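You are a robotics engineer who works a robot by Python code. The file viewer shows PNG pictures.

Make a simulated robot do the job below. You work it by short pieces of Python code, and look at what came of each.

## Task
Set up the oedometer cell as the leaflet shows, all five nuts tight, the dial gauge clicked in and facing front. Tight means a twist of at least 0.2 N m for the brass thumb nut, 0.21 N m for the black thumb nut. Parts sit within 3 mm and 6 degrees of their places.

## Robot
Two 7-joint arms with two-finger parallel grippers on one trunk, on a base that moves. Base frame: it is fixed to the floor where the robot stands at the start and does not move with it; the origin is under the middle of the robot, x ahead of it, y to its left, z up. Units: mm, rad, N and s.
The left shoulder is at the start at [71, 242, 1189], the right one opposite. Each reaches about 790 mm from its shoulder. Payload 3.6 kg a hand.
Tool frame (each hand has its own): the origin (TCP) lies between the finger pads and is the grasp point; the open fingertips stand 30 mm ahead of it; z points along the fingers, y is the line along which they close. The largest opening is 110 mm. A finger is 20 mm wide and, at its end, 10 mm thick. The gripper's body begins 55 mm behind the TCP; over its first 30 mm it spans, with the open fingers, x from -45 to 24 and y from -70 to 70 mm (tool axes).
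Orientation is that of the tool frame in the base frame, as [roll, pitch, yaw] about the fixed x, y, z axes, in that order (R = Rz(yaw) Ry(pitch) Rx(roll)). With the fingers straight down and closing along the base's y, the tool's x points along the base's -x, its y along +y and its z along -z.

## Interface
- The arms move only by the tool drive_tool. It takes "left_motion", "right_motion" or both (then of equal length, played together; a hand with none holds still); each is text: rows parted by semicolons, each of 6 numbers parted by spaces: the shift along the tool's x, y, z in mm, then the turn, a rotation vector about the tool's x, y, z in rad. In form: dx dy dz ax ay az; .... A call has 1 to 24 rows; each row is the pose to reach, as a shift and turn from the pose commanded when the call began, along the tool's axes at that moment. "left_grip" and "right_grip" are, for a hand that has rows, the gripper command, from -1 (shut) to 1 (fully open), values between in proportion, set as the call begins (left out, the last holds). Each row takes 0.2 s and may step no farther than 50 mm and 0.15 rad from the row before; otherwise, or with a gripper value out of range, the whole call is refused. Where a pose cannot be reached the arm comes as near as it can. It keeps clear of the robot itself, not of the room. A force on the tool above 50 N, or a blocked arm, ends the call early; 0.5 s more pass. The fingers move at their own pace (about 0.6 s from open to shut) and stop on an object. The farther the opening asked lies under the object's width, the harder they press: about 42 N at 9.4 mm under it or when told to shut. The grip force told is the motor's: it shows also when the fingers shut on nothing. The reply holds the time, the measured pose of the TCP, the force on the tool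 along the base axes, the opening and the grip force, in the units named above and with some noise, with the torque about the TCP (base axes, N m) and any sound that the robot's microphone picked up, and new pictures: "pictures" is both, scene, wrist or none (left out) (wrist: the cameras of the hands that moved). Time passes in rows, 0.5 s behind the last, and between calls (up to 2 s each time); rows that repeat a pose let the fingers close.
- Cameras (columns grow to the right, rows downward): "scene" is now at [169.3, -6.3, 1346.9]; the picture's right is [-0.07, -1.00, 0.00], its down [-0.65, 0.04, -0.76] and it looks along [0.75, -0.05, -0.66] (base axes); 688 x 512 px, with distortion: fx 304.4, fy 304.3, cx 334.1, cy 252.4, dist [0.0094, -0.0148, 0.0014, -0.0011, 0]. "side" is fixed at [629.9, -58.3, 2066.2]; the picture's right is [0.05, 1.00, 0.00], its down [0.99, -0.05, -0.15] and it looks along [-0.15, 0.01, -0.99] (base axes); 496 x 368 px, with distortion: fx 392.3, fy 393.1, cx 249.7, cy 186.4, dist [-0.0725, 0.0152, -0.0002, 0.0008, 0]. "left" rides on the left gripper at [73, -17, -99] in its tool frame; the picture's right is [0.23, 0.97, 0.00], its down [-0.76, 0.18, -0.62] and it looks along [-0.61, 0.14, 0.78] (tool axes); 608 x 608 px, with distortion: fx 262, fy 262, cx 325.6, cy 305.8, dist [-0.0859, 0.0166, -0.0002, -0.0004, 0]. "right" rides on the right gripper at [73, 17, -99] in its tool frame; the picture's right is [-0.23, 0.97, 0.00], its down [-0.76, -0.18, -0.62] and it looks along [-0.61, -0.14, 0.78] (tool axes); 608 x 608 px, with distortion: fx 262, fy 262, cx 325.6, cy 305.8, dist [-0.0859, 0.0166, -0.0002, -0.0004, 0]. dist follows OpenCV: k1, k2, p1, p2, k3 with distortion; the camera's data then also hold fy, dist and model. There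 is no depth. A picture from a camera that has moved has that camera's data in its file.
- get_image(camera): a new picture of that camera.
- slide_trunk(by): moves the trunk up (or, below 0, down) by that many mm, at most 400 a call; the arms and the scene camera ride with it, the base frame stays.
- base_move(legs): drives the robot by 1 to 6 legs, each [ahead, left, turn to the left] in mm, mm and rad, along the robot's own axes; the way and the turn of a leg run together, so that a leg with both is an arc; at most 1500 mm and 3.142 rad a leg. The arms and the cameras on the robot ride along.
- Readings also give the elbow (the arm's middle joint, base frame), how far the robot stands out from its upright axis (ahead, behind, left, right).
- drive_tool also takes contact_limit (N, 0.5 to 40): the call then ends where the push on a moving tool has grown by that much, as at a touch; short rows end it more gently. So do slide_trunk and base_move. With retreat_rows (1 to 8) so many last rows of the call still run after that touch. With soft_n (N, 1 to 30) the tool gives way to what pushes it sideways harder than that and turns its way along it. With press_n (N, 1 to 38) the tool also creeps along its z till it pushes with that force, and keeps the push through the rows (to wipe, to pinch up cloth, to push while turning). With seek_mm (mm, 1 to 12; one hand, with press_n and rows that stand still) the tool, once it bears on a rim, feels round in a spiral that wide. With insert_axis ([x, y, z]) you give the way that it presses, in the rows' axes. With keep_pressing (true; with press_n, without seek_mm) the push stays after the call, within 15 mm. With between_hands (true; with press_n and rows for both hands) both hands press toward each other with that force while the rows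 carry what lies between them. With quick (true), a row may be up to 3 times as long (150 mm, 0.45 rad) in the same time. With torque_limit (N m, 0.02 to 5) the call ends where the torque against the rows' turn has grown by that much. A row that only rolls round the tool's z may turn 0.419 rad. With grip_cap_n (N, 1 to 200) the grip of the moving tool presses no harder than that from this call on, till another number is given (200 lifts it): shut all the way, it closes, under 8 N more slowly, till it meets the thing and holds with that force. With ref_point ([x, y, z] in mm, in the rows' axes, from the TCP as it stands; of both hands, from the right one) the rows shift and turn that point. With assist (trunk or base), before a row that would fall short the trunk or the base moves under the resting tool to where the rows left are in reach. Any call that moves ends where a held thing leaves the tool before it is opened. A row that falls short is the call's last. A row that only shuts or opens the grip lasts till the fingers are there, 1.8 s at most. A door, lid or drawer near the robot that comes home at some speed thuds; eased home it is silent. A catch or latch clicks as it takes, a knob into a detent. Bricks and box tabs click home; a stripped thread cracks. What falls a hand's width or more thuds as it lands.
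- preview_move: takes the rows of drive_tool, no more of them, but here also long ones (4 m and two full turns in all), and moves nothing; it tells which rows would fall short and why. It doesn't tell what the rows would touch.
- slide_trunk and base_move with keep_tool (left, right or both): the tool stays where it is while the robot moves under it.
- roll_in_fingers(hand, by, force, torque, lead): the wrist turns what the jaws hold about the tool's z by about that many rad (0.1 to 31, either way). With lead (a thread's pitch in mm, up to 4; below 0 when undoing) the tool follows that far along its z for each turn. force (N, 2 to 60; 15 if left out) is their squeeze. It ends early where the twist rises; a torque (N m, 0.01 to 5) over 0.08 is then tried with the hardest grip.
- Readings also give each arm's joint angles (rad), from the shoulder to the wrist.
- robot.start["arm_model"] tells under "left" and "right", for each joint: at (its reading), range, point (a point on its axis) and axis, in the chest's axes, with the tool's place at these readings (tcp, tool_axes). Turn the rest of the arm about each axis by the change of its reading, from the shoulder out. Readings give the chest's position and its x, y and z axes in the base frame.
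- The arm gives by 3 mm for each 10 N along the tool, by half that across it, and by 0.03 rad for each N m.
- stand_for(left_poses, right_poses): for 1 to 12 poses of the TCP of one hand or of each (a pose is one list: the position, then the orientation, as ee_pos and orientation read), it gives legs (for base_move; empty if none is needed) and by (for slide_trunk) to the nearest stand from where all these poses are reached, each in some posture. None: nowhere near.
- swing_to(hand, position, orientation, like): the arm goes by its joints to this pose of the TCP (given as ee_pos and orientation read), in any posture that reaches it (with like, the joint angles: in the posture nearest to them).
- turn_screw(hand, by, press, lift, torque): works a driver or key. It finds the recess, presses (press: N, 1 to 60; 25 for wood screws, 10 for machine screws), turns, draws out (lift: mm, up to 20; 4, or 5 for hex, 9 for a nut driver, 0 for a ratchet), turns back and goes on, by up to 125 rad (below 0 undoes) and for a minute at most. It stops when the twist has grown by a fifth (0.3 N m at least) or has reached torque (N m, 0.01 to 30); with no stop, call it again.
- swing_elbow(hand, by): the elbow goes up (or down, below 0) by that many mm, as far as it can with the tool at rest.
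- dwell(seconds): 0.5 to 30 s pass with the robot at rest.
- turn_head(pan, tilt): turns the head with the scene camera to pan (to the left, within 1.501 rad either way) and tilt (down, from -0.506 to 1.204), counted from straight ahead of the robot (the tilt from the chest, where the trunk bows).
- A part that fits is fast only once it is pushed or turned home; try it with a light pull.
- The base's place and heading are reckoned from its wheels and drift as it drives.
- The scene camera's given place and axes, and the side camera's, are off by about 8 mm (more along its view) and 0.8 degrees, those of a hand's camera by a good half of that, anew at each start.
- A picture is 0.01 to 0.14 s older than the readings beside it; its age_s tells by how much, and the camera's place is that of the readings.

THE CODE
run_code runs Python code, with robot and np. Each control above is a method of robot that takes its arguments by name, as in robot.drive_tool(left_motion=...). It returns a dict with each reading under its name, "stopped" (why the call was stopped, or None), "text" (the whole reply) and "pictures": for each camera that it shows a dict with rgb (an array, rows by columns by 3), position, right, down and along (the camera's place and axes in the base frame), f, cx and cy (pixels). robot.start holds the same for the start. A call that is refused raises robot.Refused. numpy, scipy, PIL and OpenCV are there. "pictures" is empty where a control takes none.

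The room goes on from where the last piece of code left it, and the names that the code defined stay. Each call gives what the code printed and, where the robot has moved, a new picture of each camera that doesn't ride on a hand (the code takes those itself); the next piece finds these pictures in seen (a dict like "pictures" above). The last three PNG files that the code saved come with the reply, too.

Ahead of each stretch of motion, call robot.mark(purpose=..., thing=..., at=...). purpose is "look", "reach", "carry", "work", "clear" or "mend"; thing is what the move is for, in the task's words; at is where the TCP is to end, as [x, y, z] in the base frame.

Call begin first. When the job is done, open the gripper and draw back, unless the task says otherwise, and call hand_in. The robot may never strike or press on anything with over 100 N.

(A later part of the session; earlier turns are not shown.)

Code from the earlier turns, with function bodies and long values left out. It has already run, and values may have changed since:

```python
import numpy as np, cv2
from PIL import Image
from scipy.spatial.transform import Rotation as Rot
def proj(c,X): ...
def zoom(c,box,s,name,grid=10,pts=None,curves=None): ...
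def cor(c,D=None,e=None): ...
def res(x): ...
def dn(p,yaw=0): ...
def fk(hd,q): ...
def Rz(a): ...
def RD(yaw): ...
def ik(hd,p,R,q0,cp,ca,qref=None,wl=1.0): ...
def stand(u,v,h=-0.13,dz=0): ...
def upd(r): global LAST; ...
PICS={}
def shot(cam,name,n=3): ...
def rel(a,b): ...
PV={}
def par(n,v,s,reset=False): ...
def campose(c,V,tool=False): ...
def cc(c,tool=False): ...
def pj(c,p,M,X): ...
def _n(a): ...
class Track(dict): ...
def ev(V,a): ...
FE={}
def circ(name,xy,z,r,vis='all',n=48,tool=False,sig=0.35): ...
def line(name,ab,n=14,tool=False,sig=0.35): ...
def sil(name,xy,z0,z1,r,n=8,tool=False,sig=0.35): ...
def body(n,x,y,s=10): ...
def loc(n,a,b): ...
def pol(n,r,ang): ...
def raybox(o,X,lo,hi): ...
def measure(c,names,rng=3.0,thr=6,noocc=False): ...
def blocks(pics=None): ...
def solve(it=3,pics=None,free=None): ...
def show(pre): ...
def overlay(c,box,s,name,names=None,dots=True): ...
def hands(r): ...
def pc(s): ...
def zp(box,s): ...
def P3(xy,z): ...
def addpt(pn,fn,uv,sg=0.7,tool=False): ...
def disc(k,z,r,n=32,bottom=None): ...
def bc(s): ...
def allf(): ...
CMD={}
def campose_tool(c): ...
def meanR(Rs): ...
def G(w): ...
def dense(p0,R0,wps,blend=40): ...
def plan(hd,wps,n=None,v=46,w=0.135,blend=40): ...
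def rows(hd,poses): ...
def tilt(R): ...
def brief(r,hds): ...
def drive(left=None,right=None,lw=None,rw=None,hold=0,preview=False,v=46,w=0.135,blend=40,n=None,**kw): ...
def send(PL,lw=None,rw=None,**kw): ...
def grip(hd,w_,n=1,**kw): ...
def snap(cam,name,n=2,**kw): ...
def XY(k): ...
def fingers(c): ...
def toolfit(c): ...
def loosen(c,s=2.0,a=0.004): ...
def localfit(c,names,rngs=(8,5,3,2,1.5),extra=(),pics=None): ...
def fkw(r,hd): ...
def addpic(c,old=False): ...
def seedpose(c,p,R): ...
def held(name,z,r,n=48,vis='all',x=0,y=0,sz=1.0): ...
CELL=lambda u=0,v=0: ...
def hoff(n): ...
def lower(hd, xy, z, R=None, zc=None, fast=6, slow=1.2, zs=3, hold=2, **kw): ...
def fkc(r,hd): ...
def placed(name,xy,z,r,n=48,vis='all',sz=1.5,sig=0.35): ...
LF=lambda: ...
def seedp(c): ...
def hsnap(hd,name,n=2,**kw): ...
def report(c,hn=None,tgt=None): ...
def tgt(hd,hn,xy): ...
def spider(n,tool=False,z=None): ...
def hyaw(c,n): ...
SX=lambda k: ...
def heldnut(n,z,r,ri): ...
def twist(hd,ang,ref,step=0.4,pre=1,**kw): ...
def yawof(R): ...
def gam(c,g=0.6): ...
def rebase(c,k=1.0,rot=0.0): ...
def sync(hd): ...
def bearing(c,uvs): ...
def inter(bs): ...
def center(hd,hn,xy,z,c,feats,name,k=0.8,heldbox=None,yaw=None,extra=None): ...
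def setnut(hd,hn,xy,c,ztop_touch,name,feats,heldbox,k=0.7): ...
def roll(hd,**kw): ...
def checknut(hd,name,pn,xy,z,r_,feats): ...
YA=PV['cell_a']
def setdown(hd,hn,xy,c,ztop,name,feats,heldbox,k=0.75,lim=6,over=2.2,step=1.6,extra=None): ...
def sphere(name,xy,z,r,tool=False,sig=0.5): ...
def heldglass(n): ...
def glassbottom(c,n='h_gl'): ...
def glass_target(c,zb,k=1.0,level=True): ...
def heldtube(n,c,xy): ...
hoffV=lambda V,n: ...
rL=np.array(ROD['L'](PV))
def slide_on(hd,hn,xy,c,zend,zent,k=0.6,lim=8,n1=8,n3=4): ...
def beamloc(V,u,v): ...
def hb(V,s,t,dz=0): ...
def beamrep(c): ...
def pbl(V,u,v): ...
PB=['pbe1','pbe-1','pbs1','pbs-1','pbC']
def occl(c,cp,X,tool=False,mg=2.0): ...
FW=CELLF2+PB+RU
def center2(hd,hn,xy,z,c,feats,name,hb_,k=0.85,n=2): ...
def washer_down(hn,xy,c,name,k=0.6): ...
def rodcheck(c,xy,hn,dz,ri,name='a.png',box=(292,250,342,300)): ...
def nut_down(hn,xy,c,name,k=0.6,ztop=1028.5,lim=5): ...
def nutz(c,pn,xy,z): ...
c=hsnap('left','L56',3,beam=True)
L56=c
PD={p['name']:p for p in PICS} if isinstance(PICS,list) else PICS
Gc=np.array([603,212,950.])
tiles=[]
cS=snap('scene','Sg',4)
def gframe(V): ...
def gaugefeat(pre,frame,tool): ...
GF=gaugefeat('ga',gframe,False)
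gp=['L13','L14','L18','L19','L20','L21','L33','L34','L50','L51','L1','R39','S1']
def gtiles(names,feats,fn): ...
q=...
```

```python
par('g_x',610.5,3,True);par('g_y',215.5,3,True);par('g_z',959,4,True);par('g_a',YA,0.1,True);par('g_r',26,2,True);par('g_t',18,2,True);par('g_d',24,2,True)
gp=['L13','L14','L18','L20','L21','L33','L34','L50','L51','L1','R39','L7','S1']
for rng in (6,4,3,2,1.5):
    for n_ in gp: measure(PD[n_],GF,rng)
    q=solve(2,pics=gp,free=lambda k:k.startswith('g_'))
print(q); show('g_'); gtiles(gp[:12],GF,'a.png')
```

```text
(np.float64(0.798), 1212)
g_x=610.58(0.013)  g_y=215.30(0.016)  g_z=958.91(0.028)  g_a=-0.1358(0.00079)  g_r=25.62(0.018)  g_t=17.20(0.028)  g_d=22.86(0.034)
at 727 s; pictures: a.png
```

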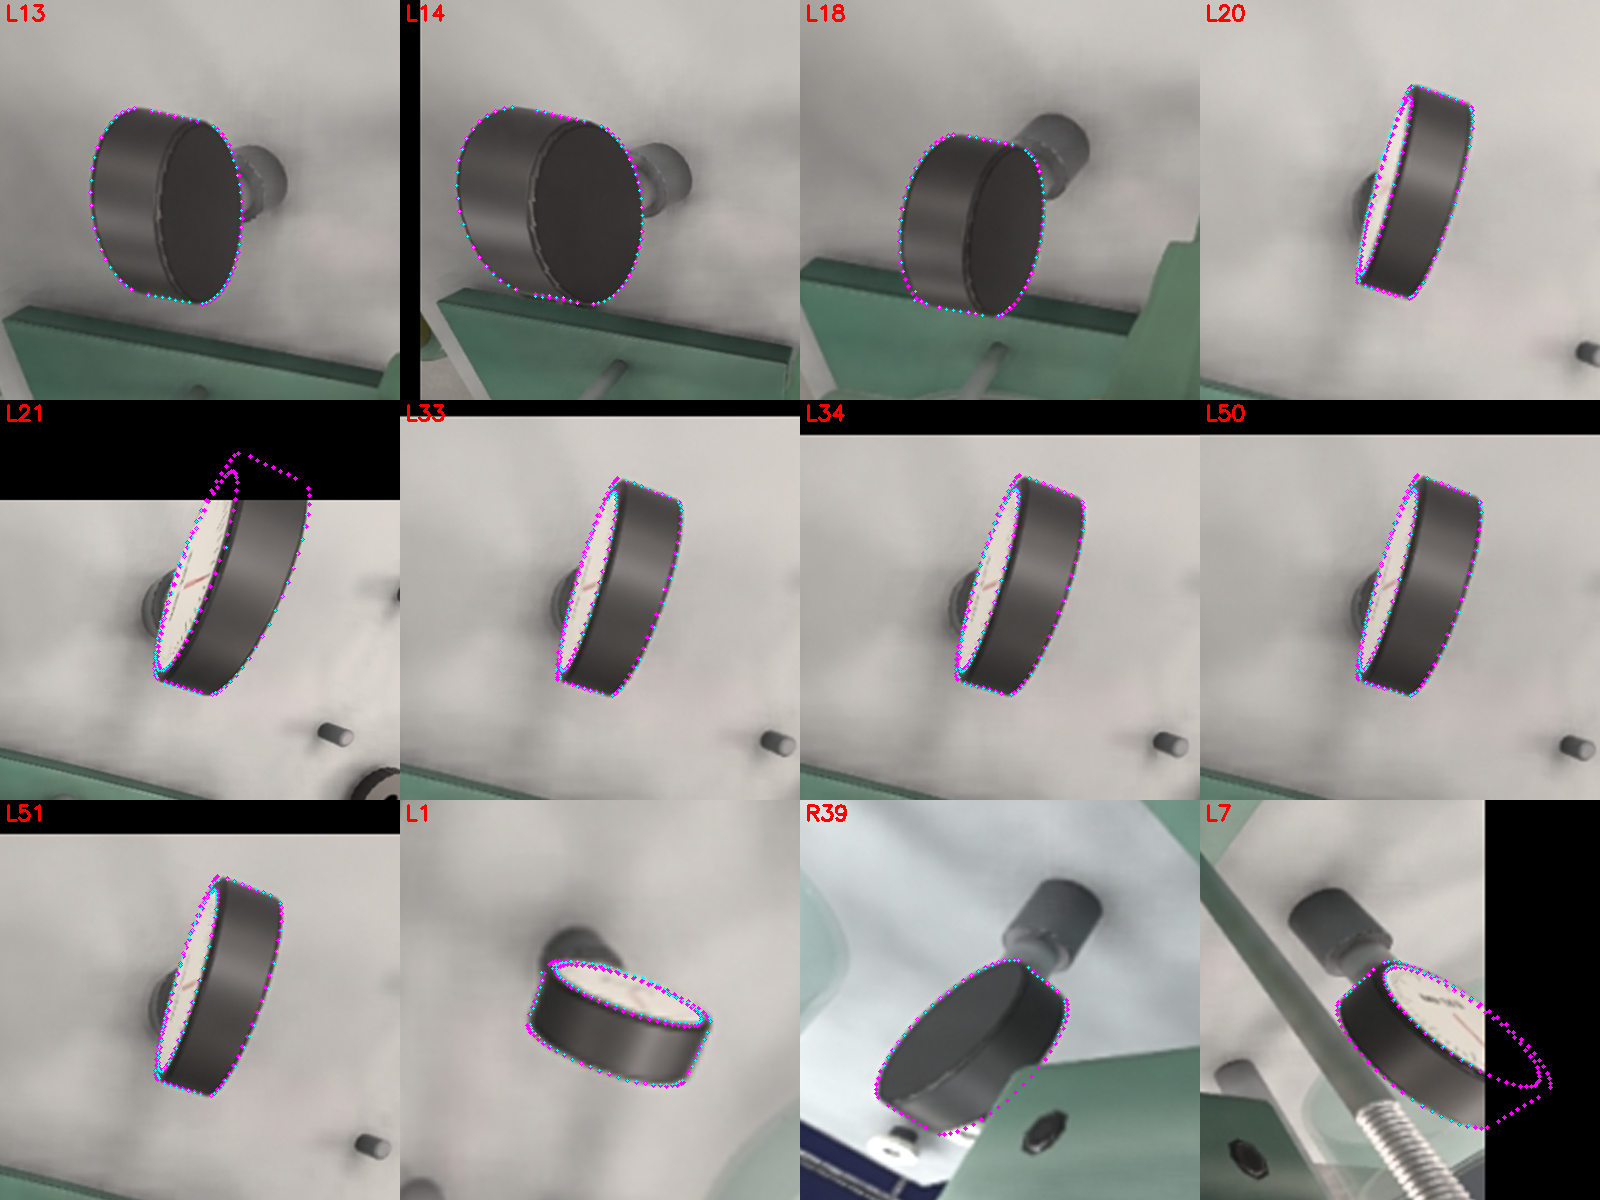

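```python
par('gh_x',610.6,2,True);par('gh_y',215.3,2,True);par('gh_r',11,2,True);par('gh_z',922,4,True);par('gc_r',7,2,True)
hxy=lambda V:(V['gh_x'],V['gh_y'])
circ('ghb',hxy,'mat','gh_r',vis='near',n=32); circ('ght',hxy,'gh_z','gh_r',vis='near',n=32); sil('ghs',hxy,lambda V:V['mat']+2,lambda V:V['gh_z']-3,'gh_r',n=6)
sil('gcs',hxy,lambda V:V['gh_z']+1,lambda V:V['gh_z']+6,'gc_r',n=4)
GH=['ghb','ght','ghs+','ghs-']
hp=['L18','R39','L7','R32','L8','L56']
for rng in (5,3,2,1.5):
    for n_ in hp: measure(PD[n_],GH+(['gcs+','gcs-'] if n_ in('R39','R32','L7') else []),rng)
    q=solve(2,pics=hp,free=lambda k:k.startswith(('gh_','gc_')))
print(q); show('gh_ gc_')
tiles=[]
for n_ in hp:
    c_=PD[n_]; C_=cc(c_); Gc=np.array([610.6,215.3,918]); q=(Gc-C_['position'])@C_['along']; u=proj(C_,Gc)[0]
    h=int(c_['f']*28/q); x0,y0=int(u[0]-h),int(u[1]-h)
    I=overlay(c_,(x0,y0,x0+2*h,y0+2*h),500/(2*h),None,names=GH+['gcs+','gcs-']); I=cv2.resize(I,(500,500)); cv2.putText(I,n_,(5,20),0,0.7,(255,0,0),2); tiles.append(I)
Image.fromarray(np.vstack([np.hstack(tiles[:3]),np.hstack(tiles[3:])])).save('a.png')
print(pbl(PV,0,0))
```

```text
(np.float64(0.64), 207)
gh_x=610.69(0.039)  gh_y=215.44(0.059)  gh_r=11.76(0.034)  gh_z=921.13(0.18)  gc_r=7.91(0.12)
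(np.float64(559.3254624578041), np.float64(16.324903926490002))
at 727 s; pictures: a.png
```

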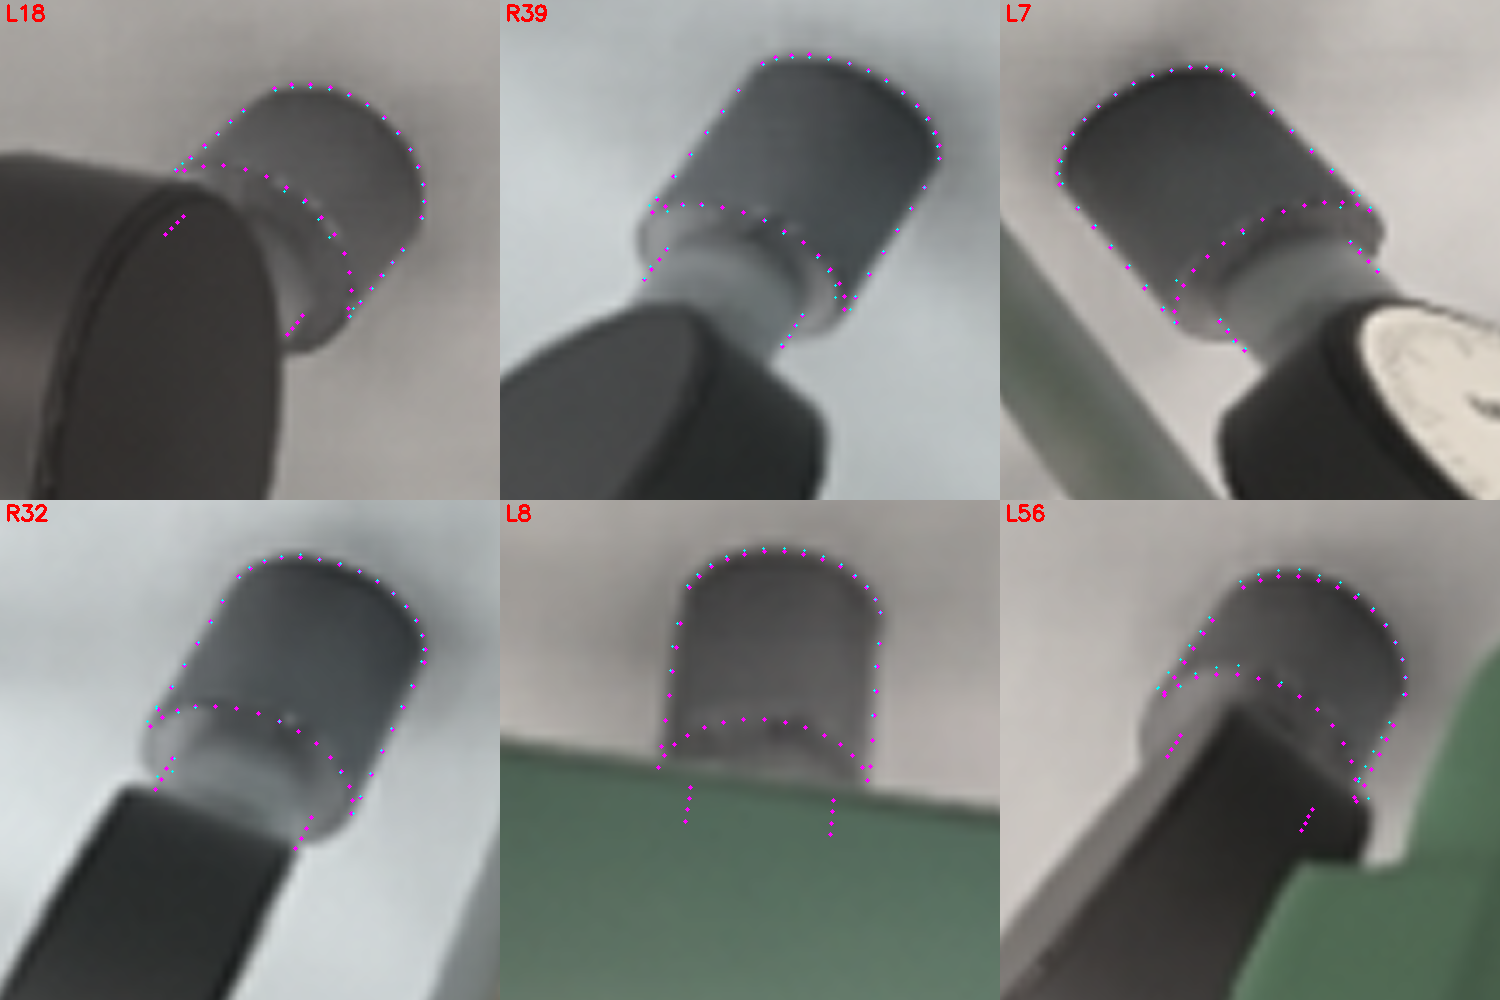

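```python
rebase(L56,1.0,rot=1); p0,R0=CMD['left']; y0=tilt(R0)[2]; g0=XY('g'); YH=YA+np.pi
robot.mark(purpose='reach',thing='dial gauge',at=[float(g0[0]),float(g0[1]),979.])
wl=[([*p0[:2],1092],y0+0.2),([*g0,1075],YH-0.1),([*g0,1014],YH)]
drive(left=wl,blend=22,v=36,preview=True)
r=drive(left=wl,blend=22,v=36,lw=70); print(r['left_elbow'])
c=hsnap('left','L57',3,beam=True)
print(localfit(c,FW+GF+['ghb','ghs+','ghs-','p_k2'])); report(c); p,R=toolfit(c); print(R.T@(hoff('g')-p))
overlay(c,(100,60,560,420),2.6,'a.png');
```

```text
10 every row is in reach
left: t=729.1 p=[609.8, 215.7, 1016.0] cmd=[ 610.6  215.3 1014. ] rpy=[0.0016 0.005  3.0146] F=[0.9, 0.7, 0.3] T=[0.0, -0.01, -0.02] w=69.6 gf=0.1 q=[1.744, 0.986, -1.59, 2.002, 2.204, -1.909, -1.499]
  >> None ["left joints allow a turn about the tool's z of: [2.094, -4.887]"]
[465.5, 470.0, 1206.7]
(np.float64(0.804), 223)
tool [ 610.01  216.   1015.3 ] [0.0002 0.0054 3.0163] vs cmd [-0.57  0.7   1.3 ] vs seed [ 0.91  0.18 -0.76]
[ 0.35220819  0.61043151 56.39438029]
at 729 s; pictures: scene, side, a.png
```

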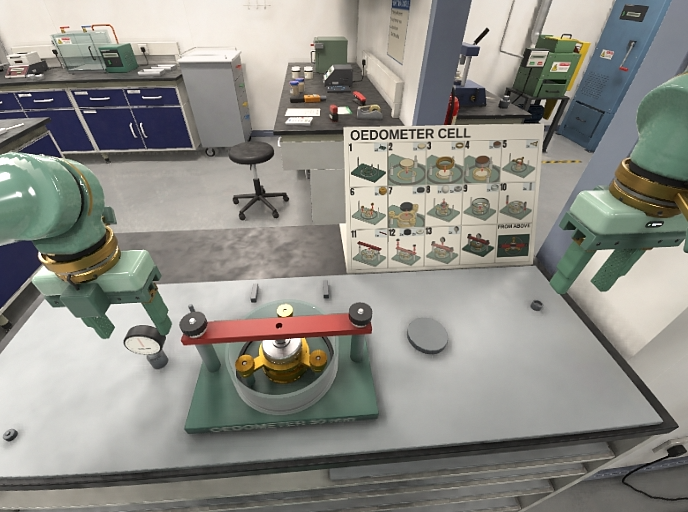

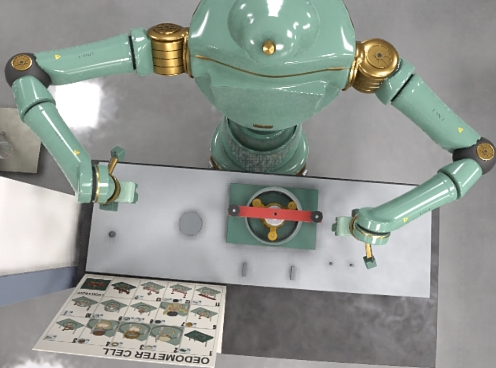

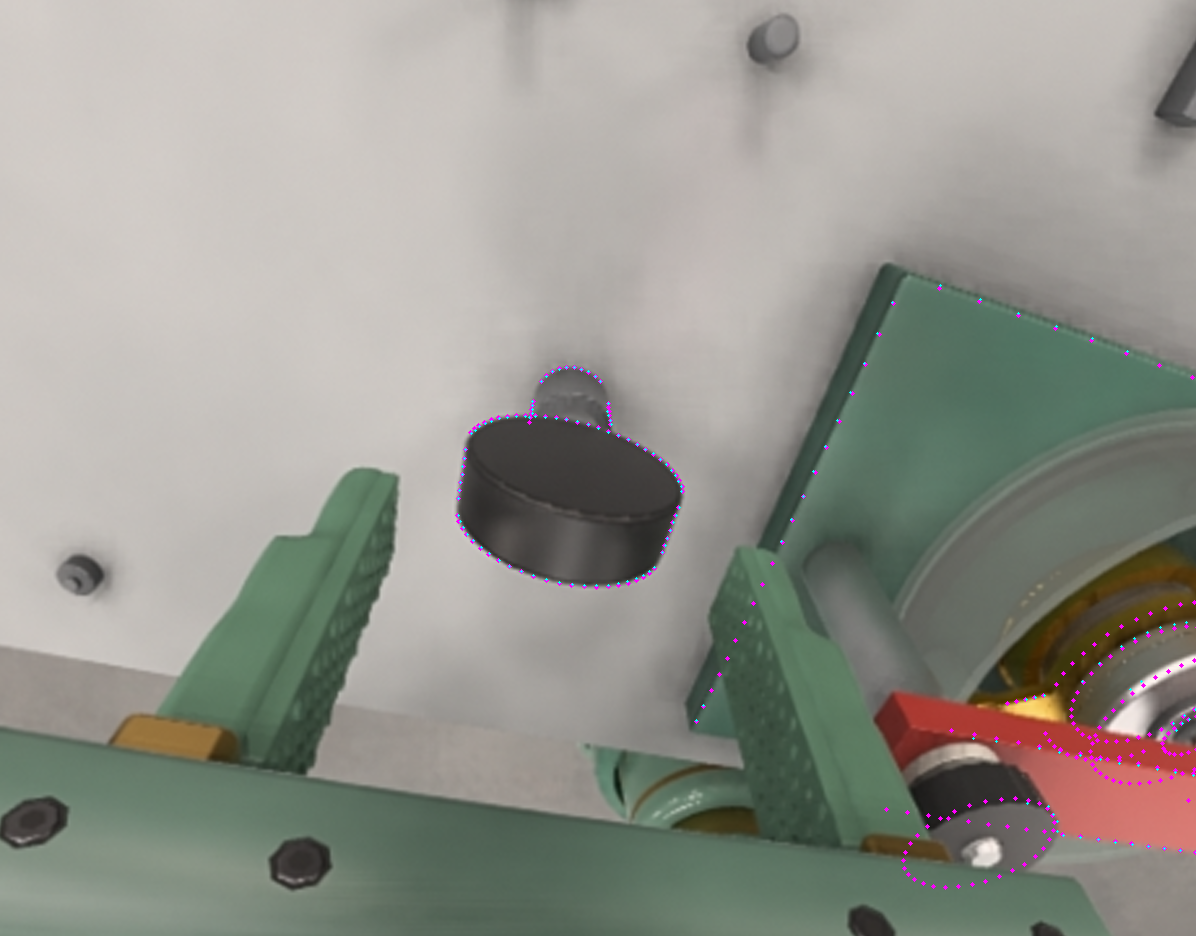

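```python
rebase(c,1.0); p0,R0=CMD['left']
q=p0[:2]+0.7*(g0-p0[:2]); R1=Rot.from_rotvec([0,0,-0.007]).as_matrix()@R0
r=drive(left=[([*q,1004],R1),([*q,979],R1)],blend=3,v=12,contact_limit=6)
c=hsnap('left','L58',3,beam=True)
print(localfit(c,FW+GF+['ghb','ghs+','ghs-'])); report(c); p,R=toolfit(c); a=R.T@(hoff('g')-p); print(a)
overlay(c,(100,60,560,420),2.6,'a.png');
```

```text
left: t=731.1 p=[609.7, 216.3, 977.1] cmd=[610.4 215.5 979. ] rpy=[0.0006 0.002  3.0086] F=[1.3, -0.1, 0.1] T=[0.01, 0.01, 0.0] w=69.6 gf=0.1 q=[1.642, 0.983, -1.592, 1.995, 2.082, -1.833, -1.546]
  >> None ["left joints allow a turn about the tool's z of: [1.571, -4.887]"]
(np.float64(0.777), 145)
tool [610.76 216.01 977.89] [0.0012 0.0071 3.0042] vs cmd [ 0.35  0.5  -1.11] vs seed [ 1.4  -0.28  0.23]
[-0.21214564  0.7004342  18.97755775]
at 731 s; pictures: scene, side, a.png
```

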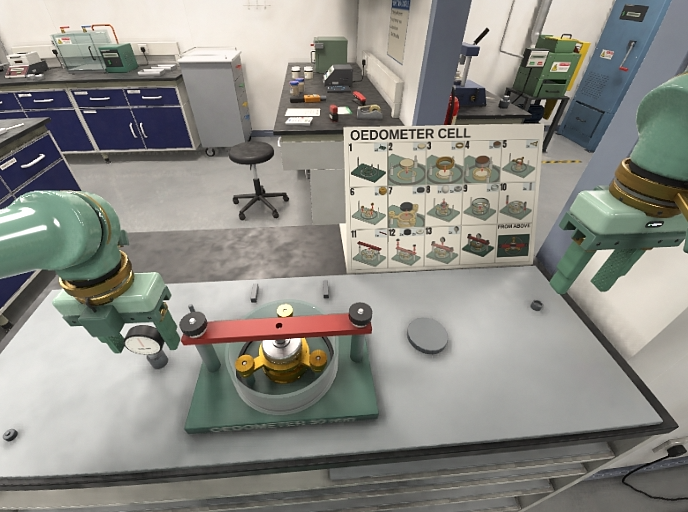

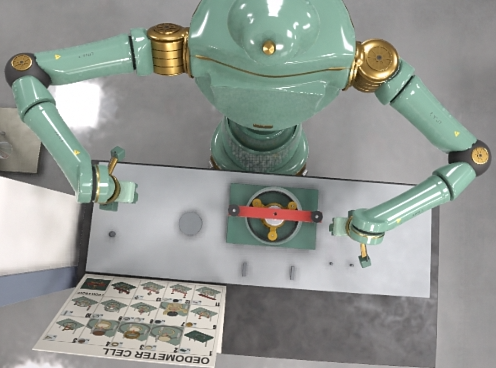

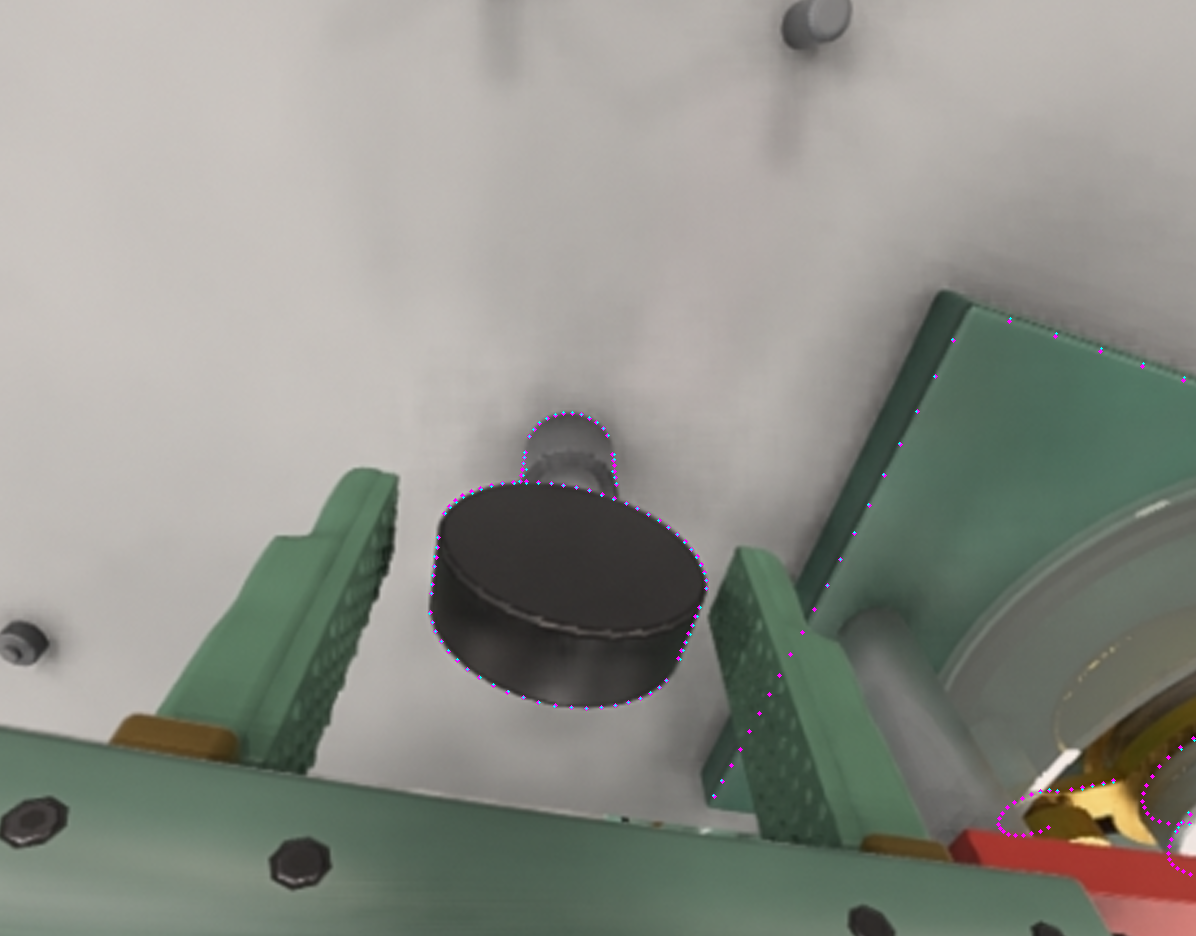

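```python
rebase(c,1.0)
r=grip('left',42.5,n=2)
c=hsnap('left','L59',3,beam=True,held={'left':[([-10,-27,-8],[10,27,46])]})
par('hg_x',a[0],1,True);par('hg_y',0.3,0.7,True);par('hg_z',a[2],0.4,True);par('hg_a',0,0.02,True);par('hg_b',0,0.015,True);par('hg_c',0,0.015,True)
def hgR(V): return cv2.Rodrigues(np.array([V['hg_c'],V['hg_b'],V['hg_a']],float))[0]
def hgframe(V):
    Rg=hgR(V); return hoffV(V,'hg'),Rg[:,0],Rg[:,1],Rg[:,2]
HGF=gaugefeat('hg_',hgframe,True)
print(localfit(c,FW+HGF+['ghb','ghs+','ghs-'],rngs=(4,2,1.5),extra=['hg_'])); report(c,'hg',g0); show('hg_')
overlay(c,(220,180,420,360),5,'a.png')
p0,R0=CMD['left']; hc=np.array(pbl(PV,0,0)); d=tgt('left','hg',hc); zh=1008.5+12+24.6+37.8+PV['hg_z']; print(zh)
wl=[([*p0[:2],1136],R0),([*d,1136],YH),([*d,zh],YH)]
drive(left=wl,blend=35,v=36,preview=True);
```

```text
left: t=731.9 p=[609.3, 216.2, 977.6] cmd=[610.8 216.  977.9] rpy=[0.0006 0.002  3.0086] F=[-0.7, 0.3, 2.0] T=[0.01, 0.03, 0.0] w=51.0 gf=34.6 q=[1.644, 0.983, -1.592, 1.995, 2.086, -1.834, -1.545]
  >> None ['left_mean force: [0.01, -0.05, 0.5]', 'right_mean force: [0.13, 0.08, 0.16]', "left joints allow a turn about the tool's z of: [1.571, -4.887]"]
(np.float64(0.664), 117)
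tool [610.06 216.   978.67] [0.0017 0.0075 3.0036] vs cmd [-0.7  -0.    0.79] vs seed [ 1.16 -0.16  0.4 ]
hg [ 0.2   0.22 19.59] world [610.37 215.71 959.08] ('off', array([-0.21,  0.41]))
hg_x=0.20(0.19)  hg_y=0.22(0.084)  hg_z=19.59(0.25)  hg_a=-0.0026(0.0045)  hg_b=-0.0100(0.0048)  hg_c=-0.0000(0.015)
1102.4928867054025
12 every row is in reach
at 732 s; pictures: scene, side, a.png
```

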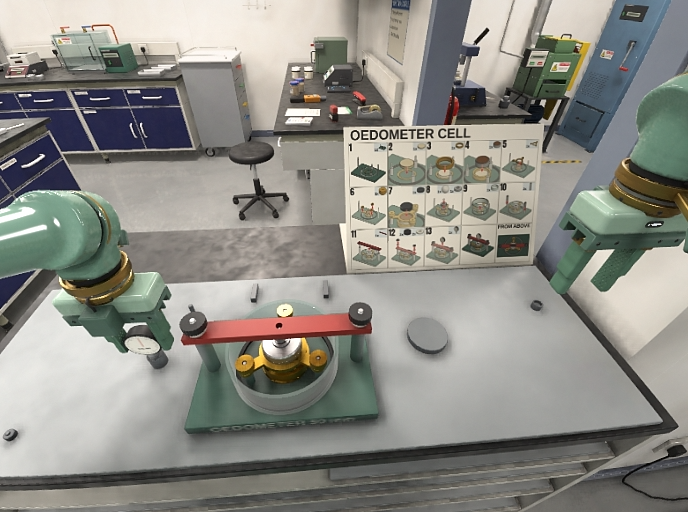

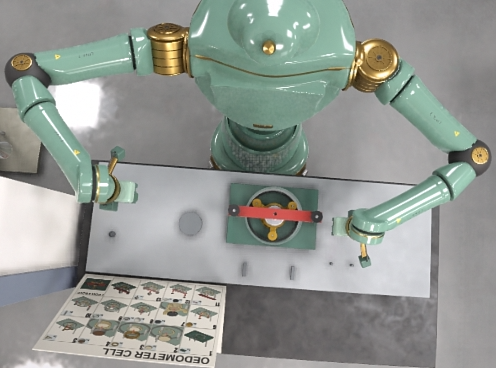

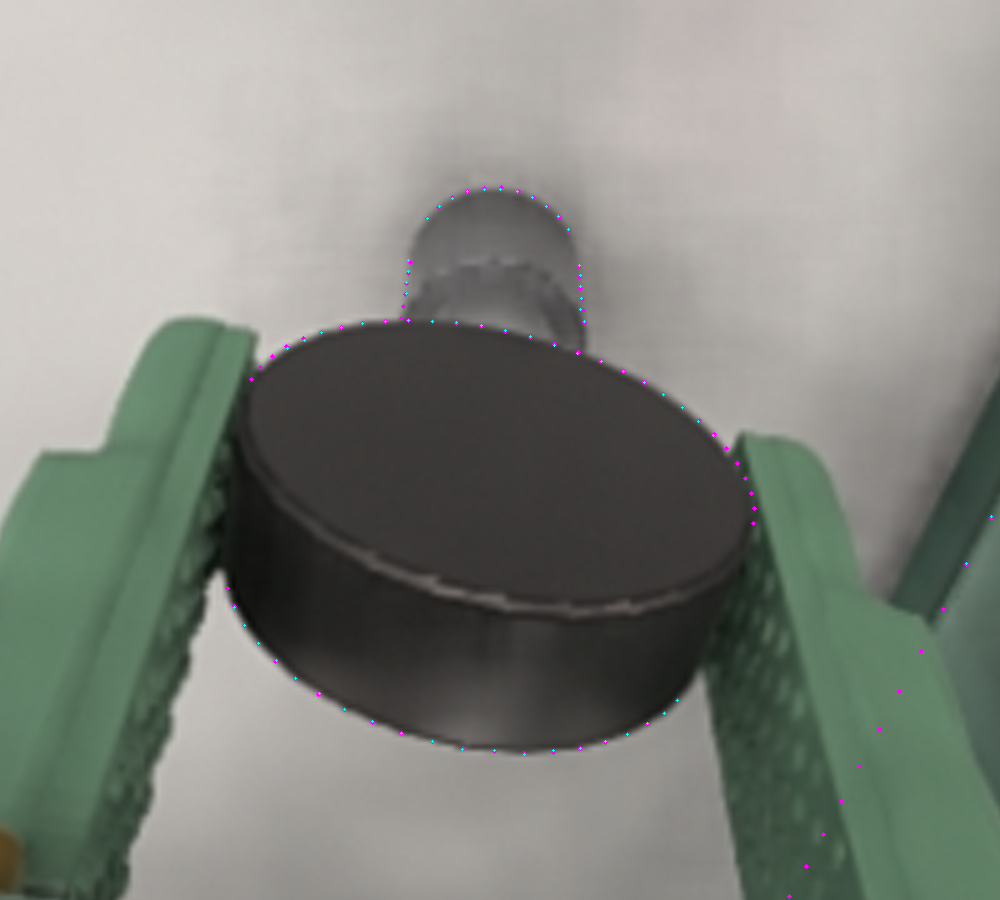

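```python
robot.mark(purpose='carry',thing='dial gauge',at=[float(d[0]),float(d[1]),1066.])
first=[(p0+[0,0,dz],R0) for dz in (3,8,15,24,38)]
sv=CMD['left']; CMD['left']=first[-1]; rest=plan('left',wl,n=None,v=34,w=0.135,blend=35); CMD['left']=sv
r=send({'left':first+rest})
HGB={'left':[([-10,-27,-8],[10,27,46]),([-9,-9,40],[9,9,58]),([-5,-5,55],[5,5,82])]}
c=hsnap('left','L60',4,beam=True,held=HGB)
print(localfit(c,FW+HGF+['p_k1','p_k2'],extra=['hg_'])); report(c,'hg',hc); show('hg_')
overlay(c,(100,60,560,420),2.6,'a.png'); zoom(c,(290,190,350,260),14,'b.png',grid=0)
cS=snap('scene','Sh',4); zoom(cS,(235,260,325,345),11,'c.png',grid=0);
```

```text
left: t=735.9 p=[557.9, 15.4, 1104.4] cmd=[ 559.2   16.6 1102.5] rpy=[-0.0036  0.003   3.0166] F=[0.7, -0.1, -1.0] T=[0.0, -0.01, -0.01] w=51.0 gf=35.1 q=[2.032, 0.387, -1.625, 1.84, 2.485, -1.901, -1.079]
  >> None ["left joints allow a turn about the tool's z of: [2.618, -4.712]"]
(np.float64(0.696), 384)
tool [ 559.93   16.3  1103.77] [-0.0027 -0.0028  3.0117] vs cmd [ 0.77 -0.27  1.28] vs seed [ 1.97  0.05 -0.14]
hg [ 0.48  0.11 19.36] world [ 560.34   16.19 1084.41] ('off', array([ 1.01, -0.14]))
hg_x=0.48(0.21)  hg_y=0.11(0.097)  hg_z=19.36(0.26)  hg_a=0.0046(0.0057)  hg_b=-0.0095(0.0054)  hg_c=0.0000(0.015)
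at 736 s; pictures: scene, side, a.png, b.png, c.png
```

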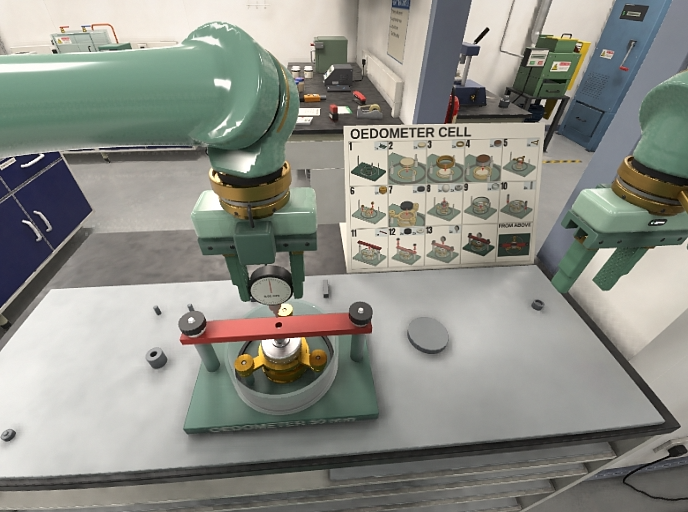

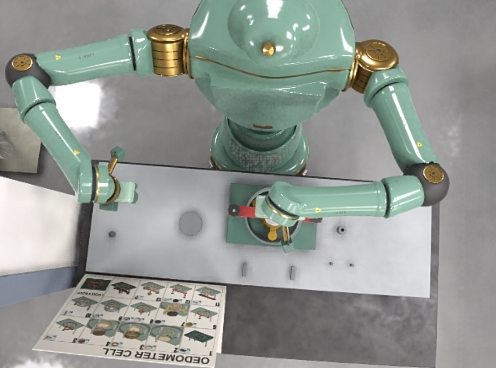

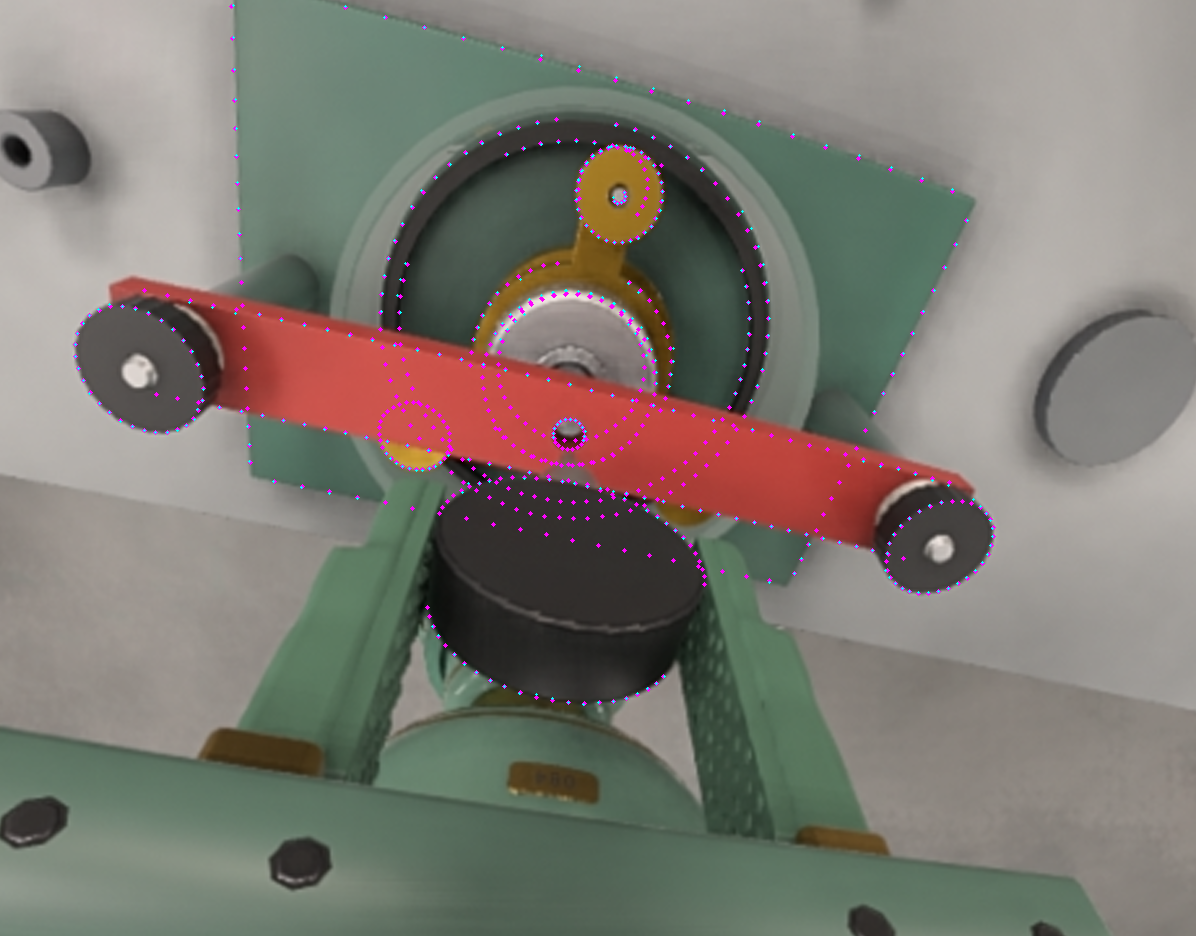

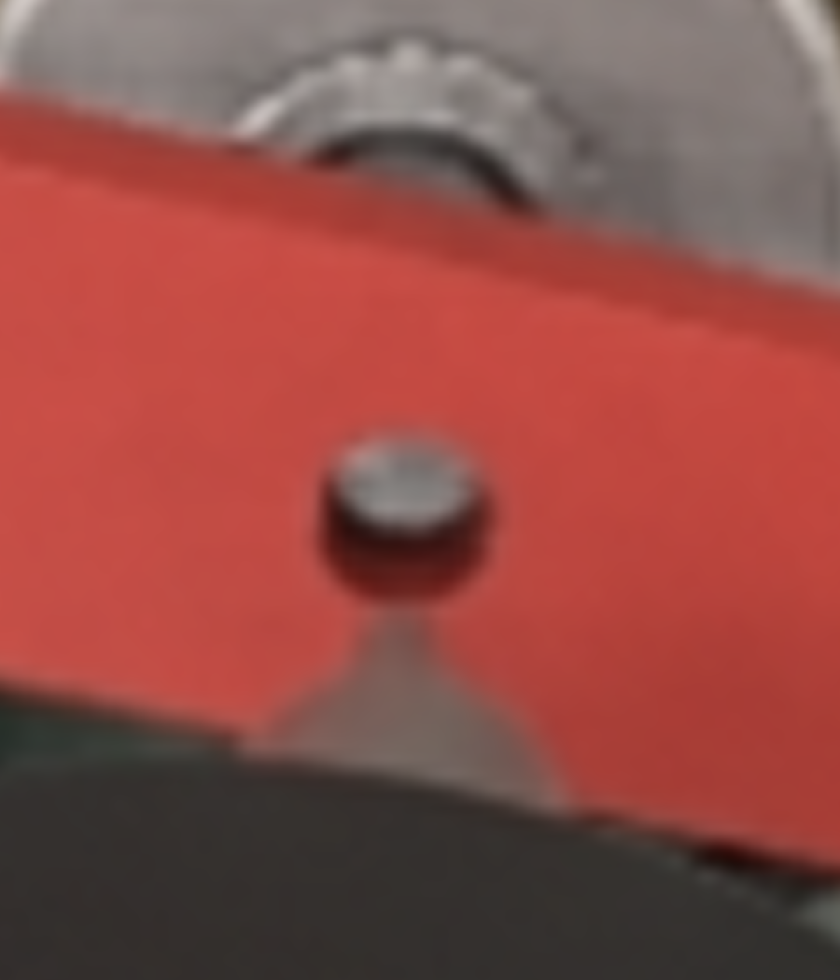

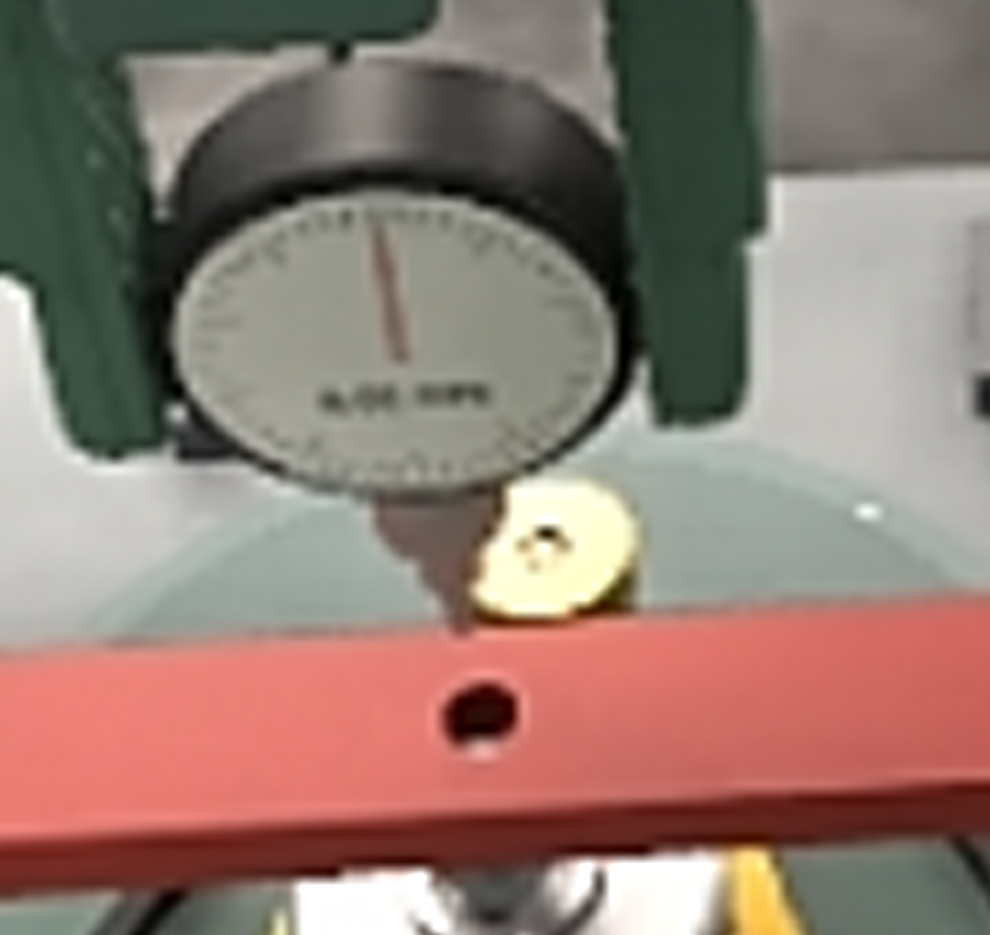

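```python
print(localfit(c,FW+HGF+['p_k1','p_k2'],rngs=(2,1.5),extra=['pb_x','pb_y','pb_a'])); show('pb_'); hc=np.array(pbl(PV,0,0))
par('hc_x',0.0,1.5,True);par('hc_y',0.1,1,True);par('hc_z',PV['hg_z']+37.8,0.3,True)
circ('hc',lambda V:(V['hc_x'],V['hc_y']),'hc_z',8.0,vis='near',n=40,tool=True); FE['hc']['noocc']=True
for rng in (3,2,1.5):
    measure(c,['hc'],rng); solve(2,pics=['L60'],free=lambda k:k.startswith('hc_'))
show('hc_'); report(c,'hc',hc)
t=np.linspace(0,2*np.pi,60); C_=cc(c,True); ax_=(hoff('hc')-hoff('hg')); ax_/=ax_[2]; print(ax_)
ring=lambda dz,r_:(hoff('hc')+dz*ax_)+np.c_[r_*np.cos(t),r_*np.sin(t),0*t]
rings=[ring(0,8),ring(12,4),ring(21.5,1.75)]
zoom(c,(300,205,340,255),20,'a.png',grid=0,curves=[proj(C_,X) for X in rings]+[proj(cc(c),np.c_[hc[0]+4.5*np.cos(t),hc[1]+4.5*np.sin(t),1008.4+0*t])])
cS['beam']=True; print(localfit(cS,PB+['p_k1','p_k2','pl0','pl1','pl2','pl3','p_n1','p_n2'],rngs=(4,3,2,1.5)))
p,R=toolfit(c)
zoom(cS,(255,290,300,335),20,'b.png',grid=0,curves=[proj(cc(cS),p+X@R.T) for X in rings]+[proj(cc(cS),np.c_[hc[0]+4.5*np.cos(t),hc[1]+4.5*np.sin(t),1008.4+0*t])]);
```

```text
(np.float64(0.694), 349)
pb_x=559.15(0.062)  pb_y=16.29(0.13)  pb_a=-0.1341(0.00082)  pb_z=1008.39(0.26)
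hc_x=0.05(0.18)  hc_y=-0.03(0.17)  hc_z=57.17(0.3)
tool [ 559.75   16.29 1103.83] [-0.0028 -0.0017  3.0119] vs cmd [ 0.6  -0.28  1.34] vs seed [ 1.79  0.04 -0.08]
hc [ 0.05 -0.03 57.17] world [ 559.73   16.48 1046.66] ('off', array([0.59, 0.2 ]))
[-0.01131678 -0.00375718  1.        ]
(np.float64(0.563), 272)
at 736 s; pictures: a.png, b.png
```

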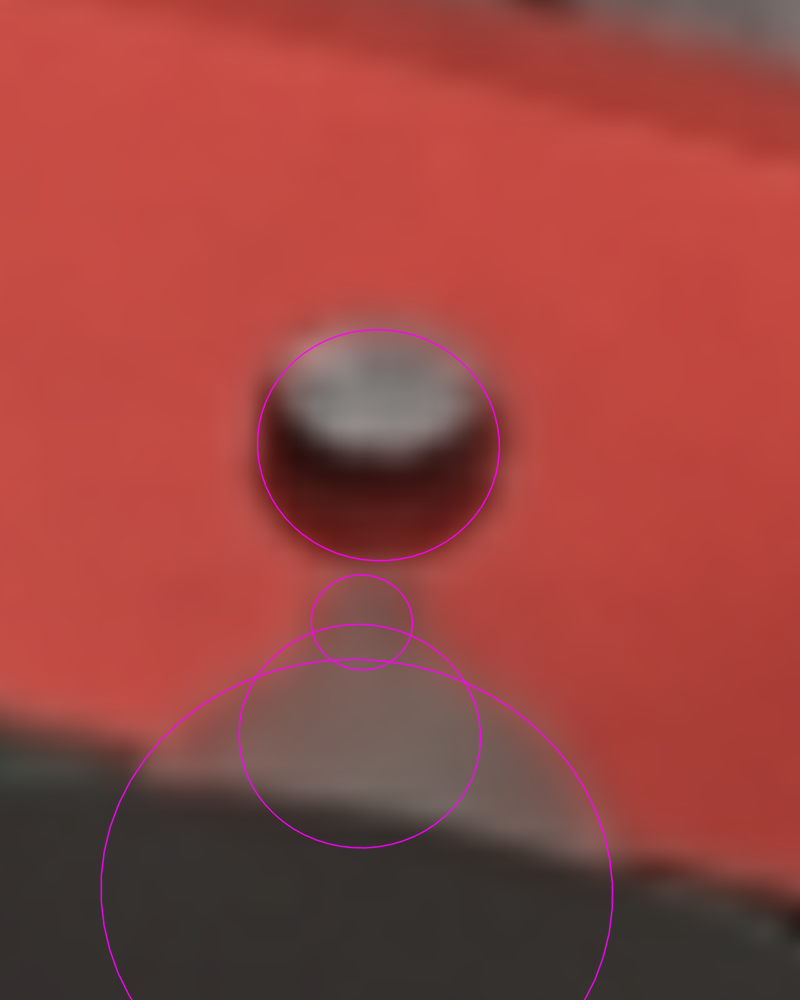

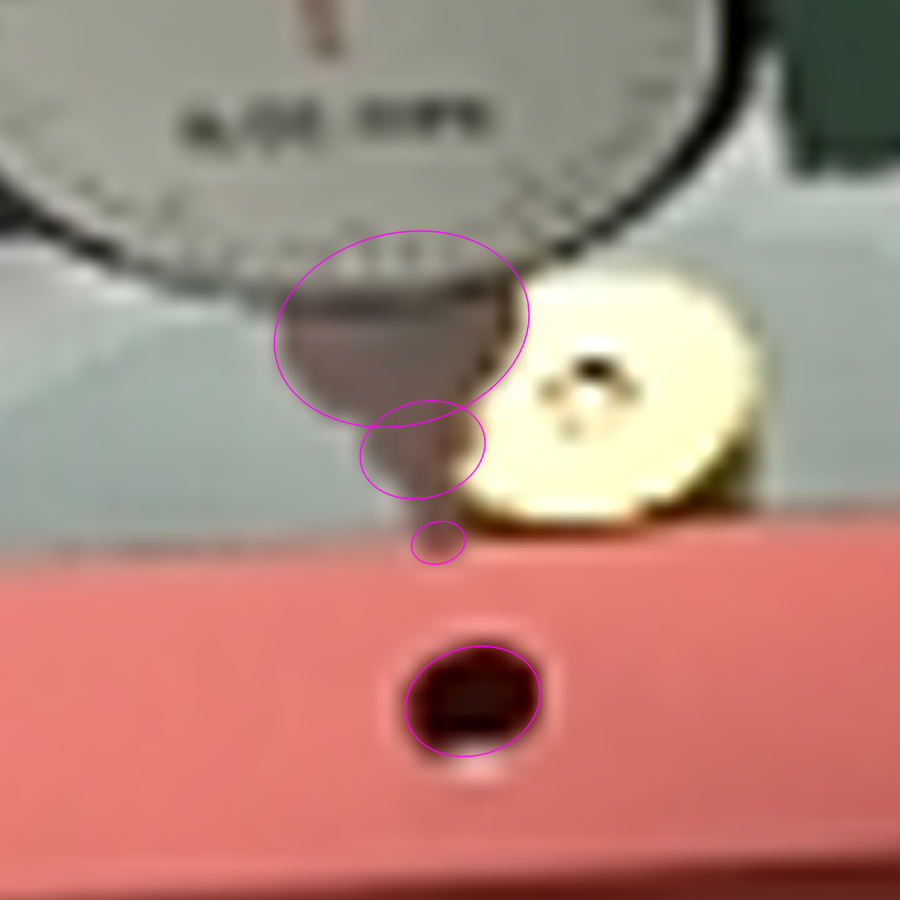

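```python
par('hs_x',-0.05,1,True);par('hs_y',-0.03,1,True);par('hs_z',PV['hc_z']+12,0.3,True)
rebase(c,1.0); p0,R0=CMD['left']; d=tgt('left','hs',hc)-p0[:2]
r=lower('left',p0[:2]+0.6*d,1008.4+2.5+PV['hs_z'],fast=4,slow=2,zs=6,hold=0,contact_limit=4)
def gcheck(name,sname):
    c=hsnap('left',name,4,beam=True,held=HGB)
    print(localfit(c,[f for f in FW if f!='pbC']+HGF+['p_k1','p_k2'],rngs=(5,3,2,1.5),extra=['hg_x','hg_y','hg_z'])); report(c,'hc',hc); show('hg_x hg_y hg_z')
    p,R=toolfit(c); C_=cc(c,True); rings=[ring(0,8),ring(12,4)]; hole=np.c_[hc[0]+4.5*np.cos(t),hc[1]+4.5*np.sin(t),1008.4+0*t]
    zoom(c,(295,210,345,260),18,'a.png',grid=0,curves=[proj(C_,X) for X in rings]+[proj(cc(c),hole)])
    cS=snap('scene',sname,4,beam=True); localfit(cS,PB[:4]+['p_k1','p_k2','pl0','pl1','pl2','pl3','p_n1','p_n2'],rngs=(4,3,2,1.5))
    zoom(cS,(250,290,305,345),16,'b.png',grid=0,curves=[proj(cc(cS),p+X@R.T) for X in rings]+[proj(cc(cS),hole)])
    return c
c=gcheck('L61','Si')
```

```text
left: t=737.9 p=[556.6, 14.5, 1079.9] cmd=[ 559.4   16.3 1080.1] rpy=[-0.0036  0.001   3.0166] F=[-0.8, -0.6, -1.7] T=[0.02, 0.01, 0.04] w=51.0 gf=34.7 q=[1.977, 0.387, -1.637, 1.861, 2.412, -1.868, -1.075]
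  >> None ["left joints allow a turn about the tool's z of: [2.618, -4.887]"]
(np.float64(0.799), 355)
tool [ 559.44   14.94 1079.13] [-0.0026 -0.0071  3.013 ] vs cmd [ 0.02 -1.33 -0.94] vs seed [ 2.48 -0.02 -0.48]
hc [ 0.05 -0.03 57.17] world [ 559.11   15.16 1021.96] ('off', array([-0.04, -1.13]))
hg_x=0.25(0.11)  hg_y=0.25(0.08)  hg_z=19.57(0.15)
at 738 s; pictures: scene, side, a.png, b.png
```

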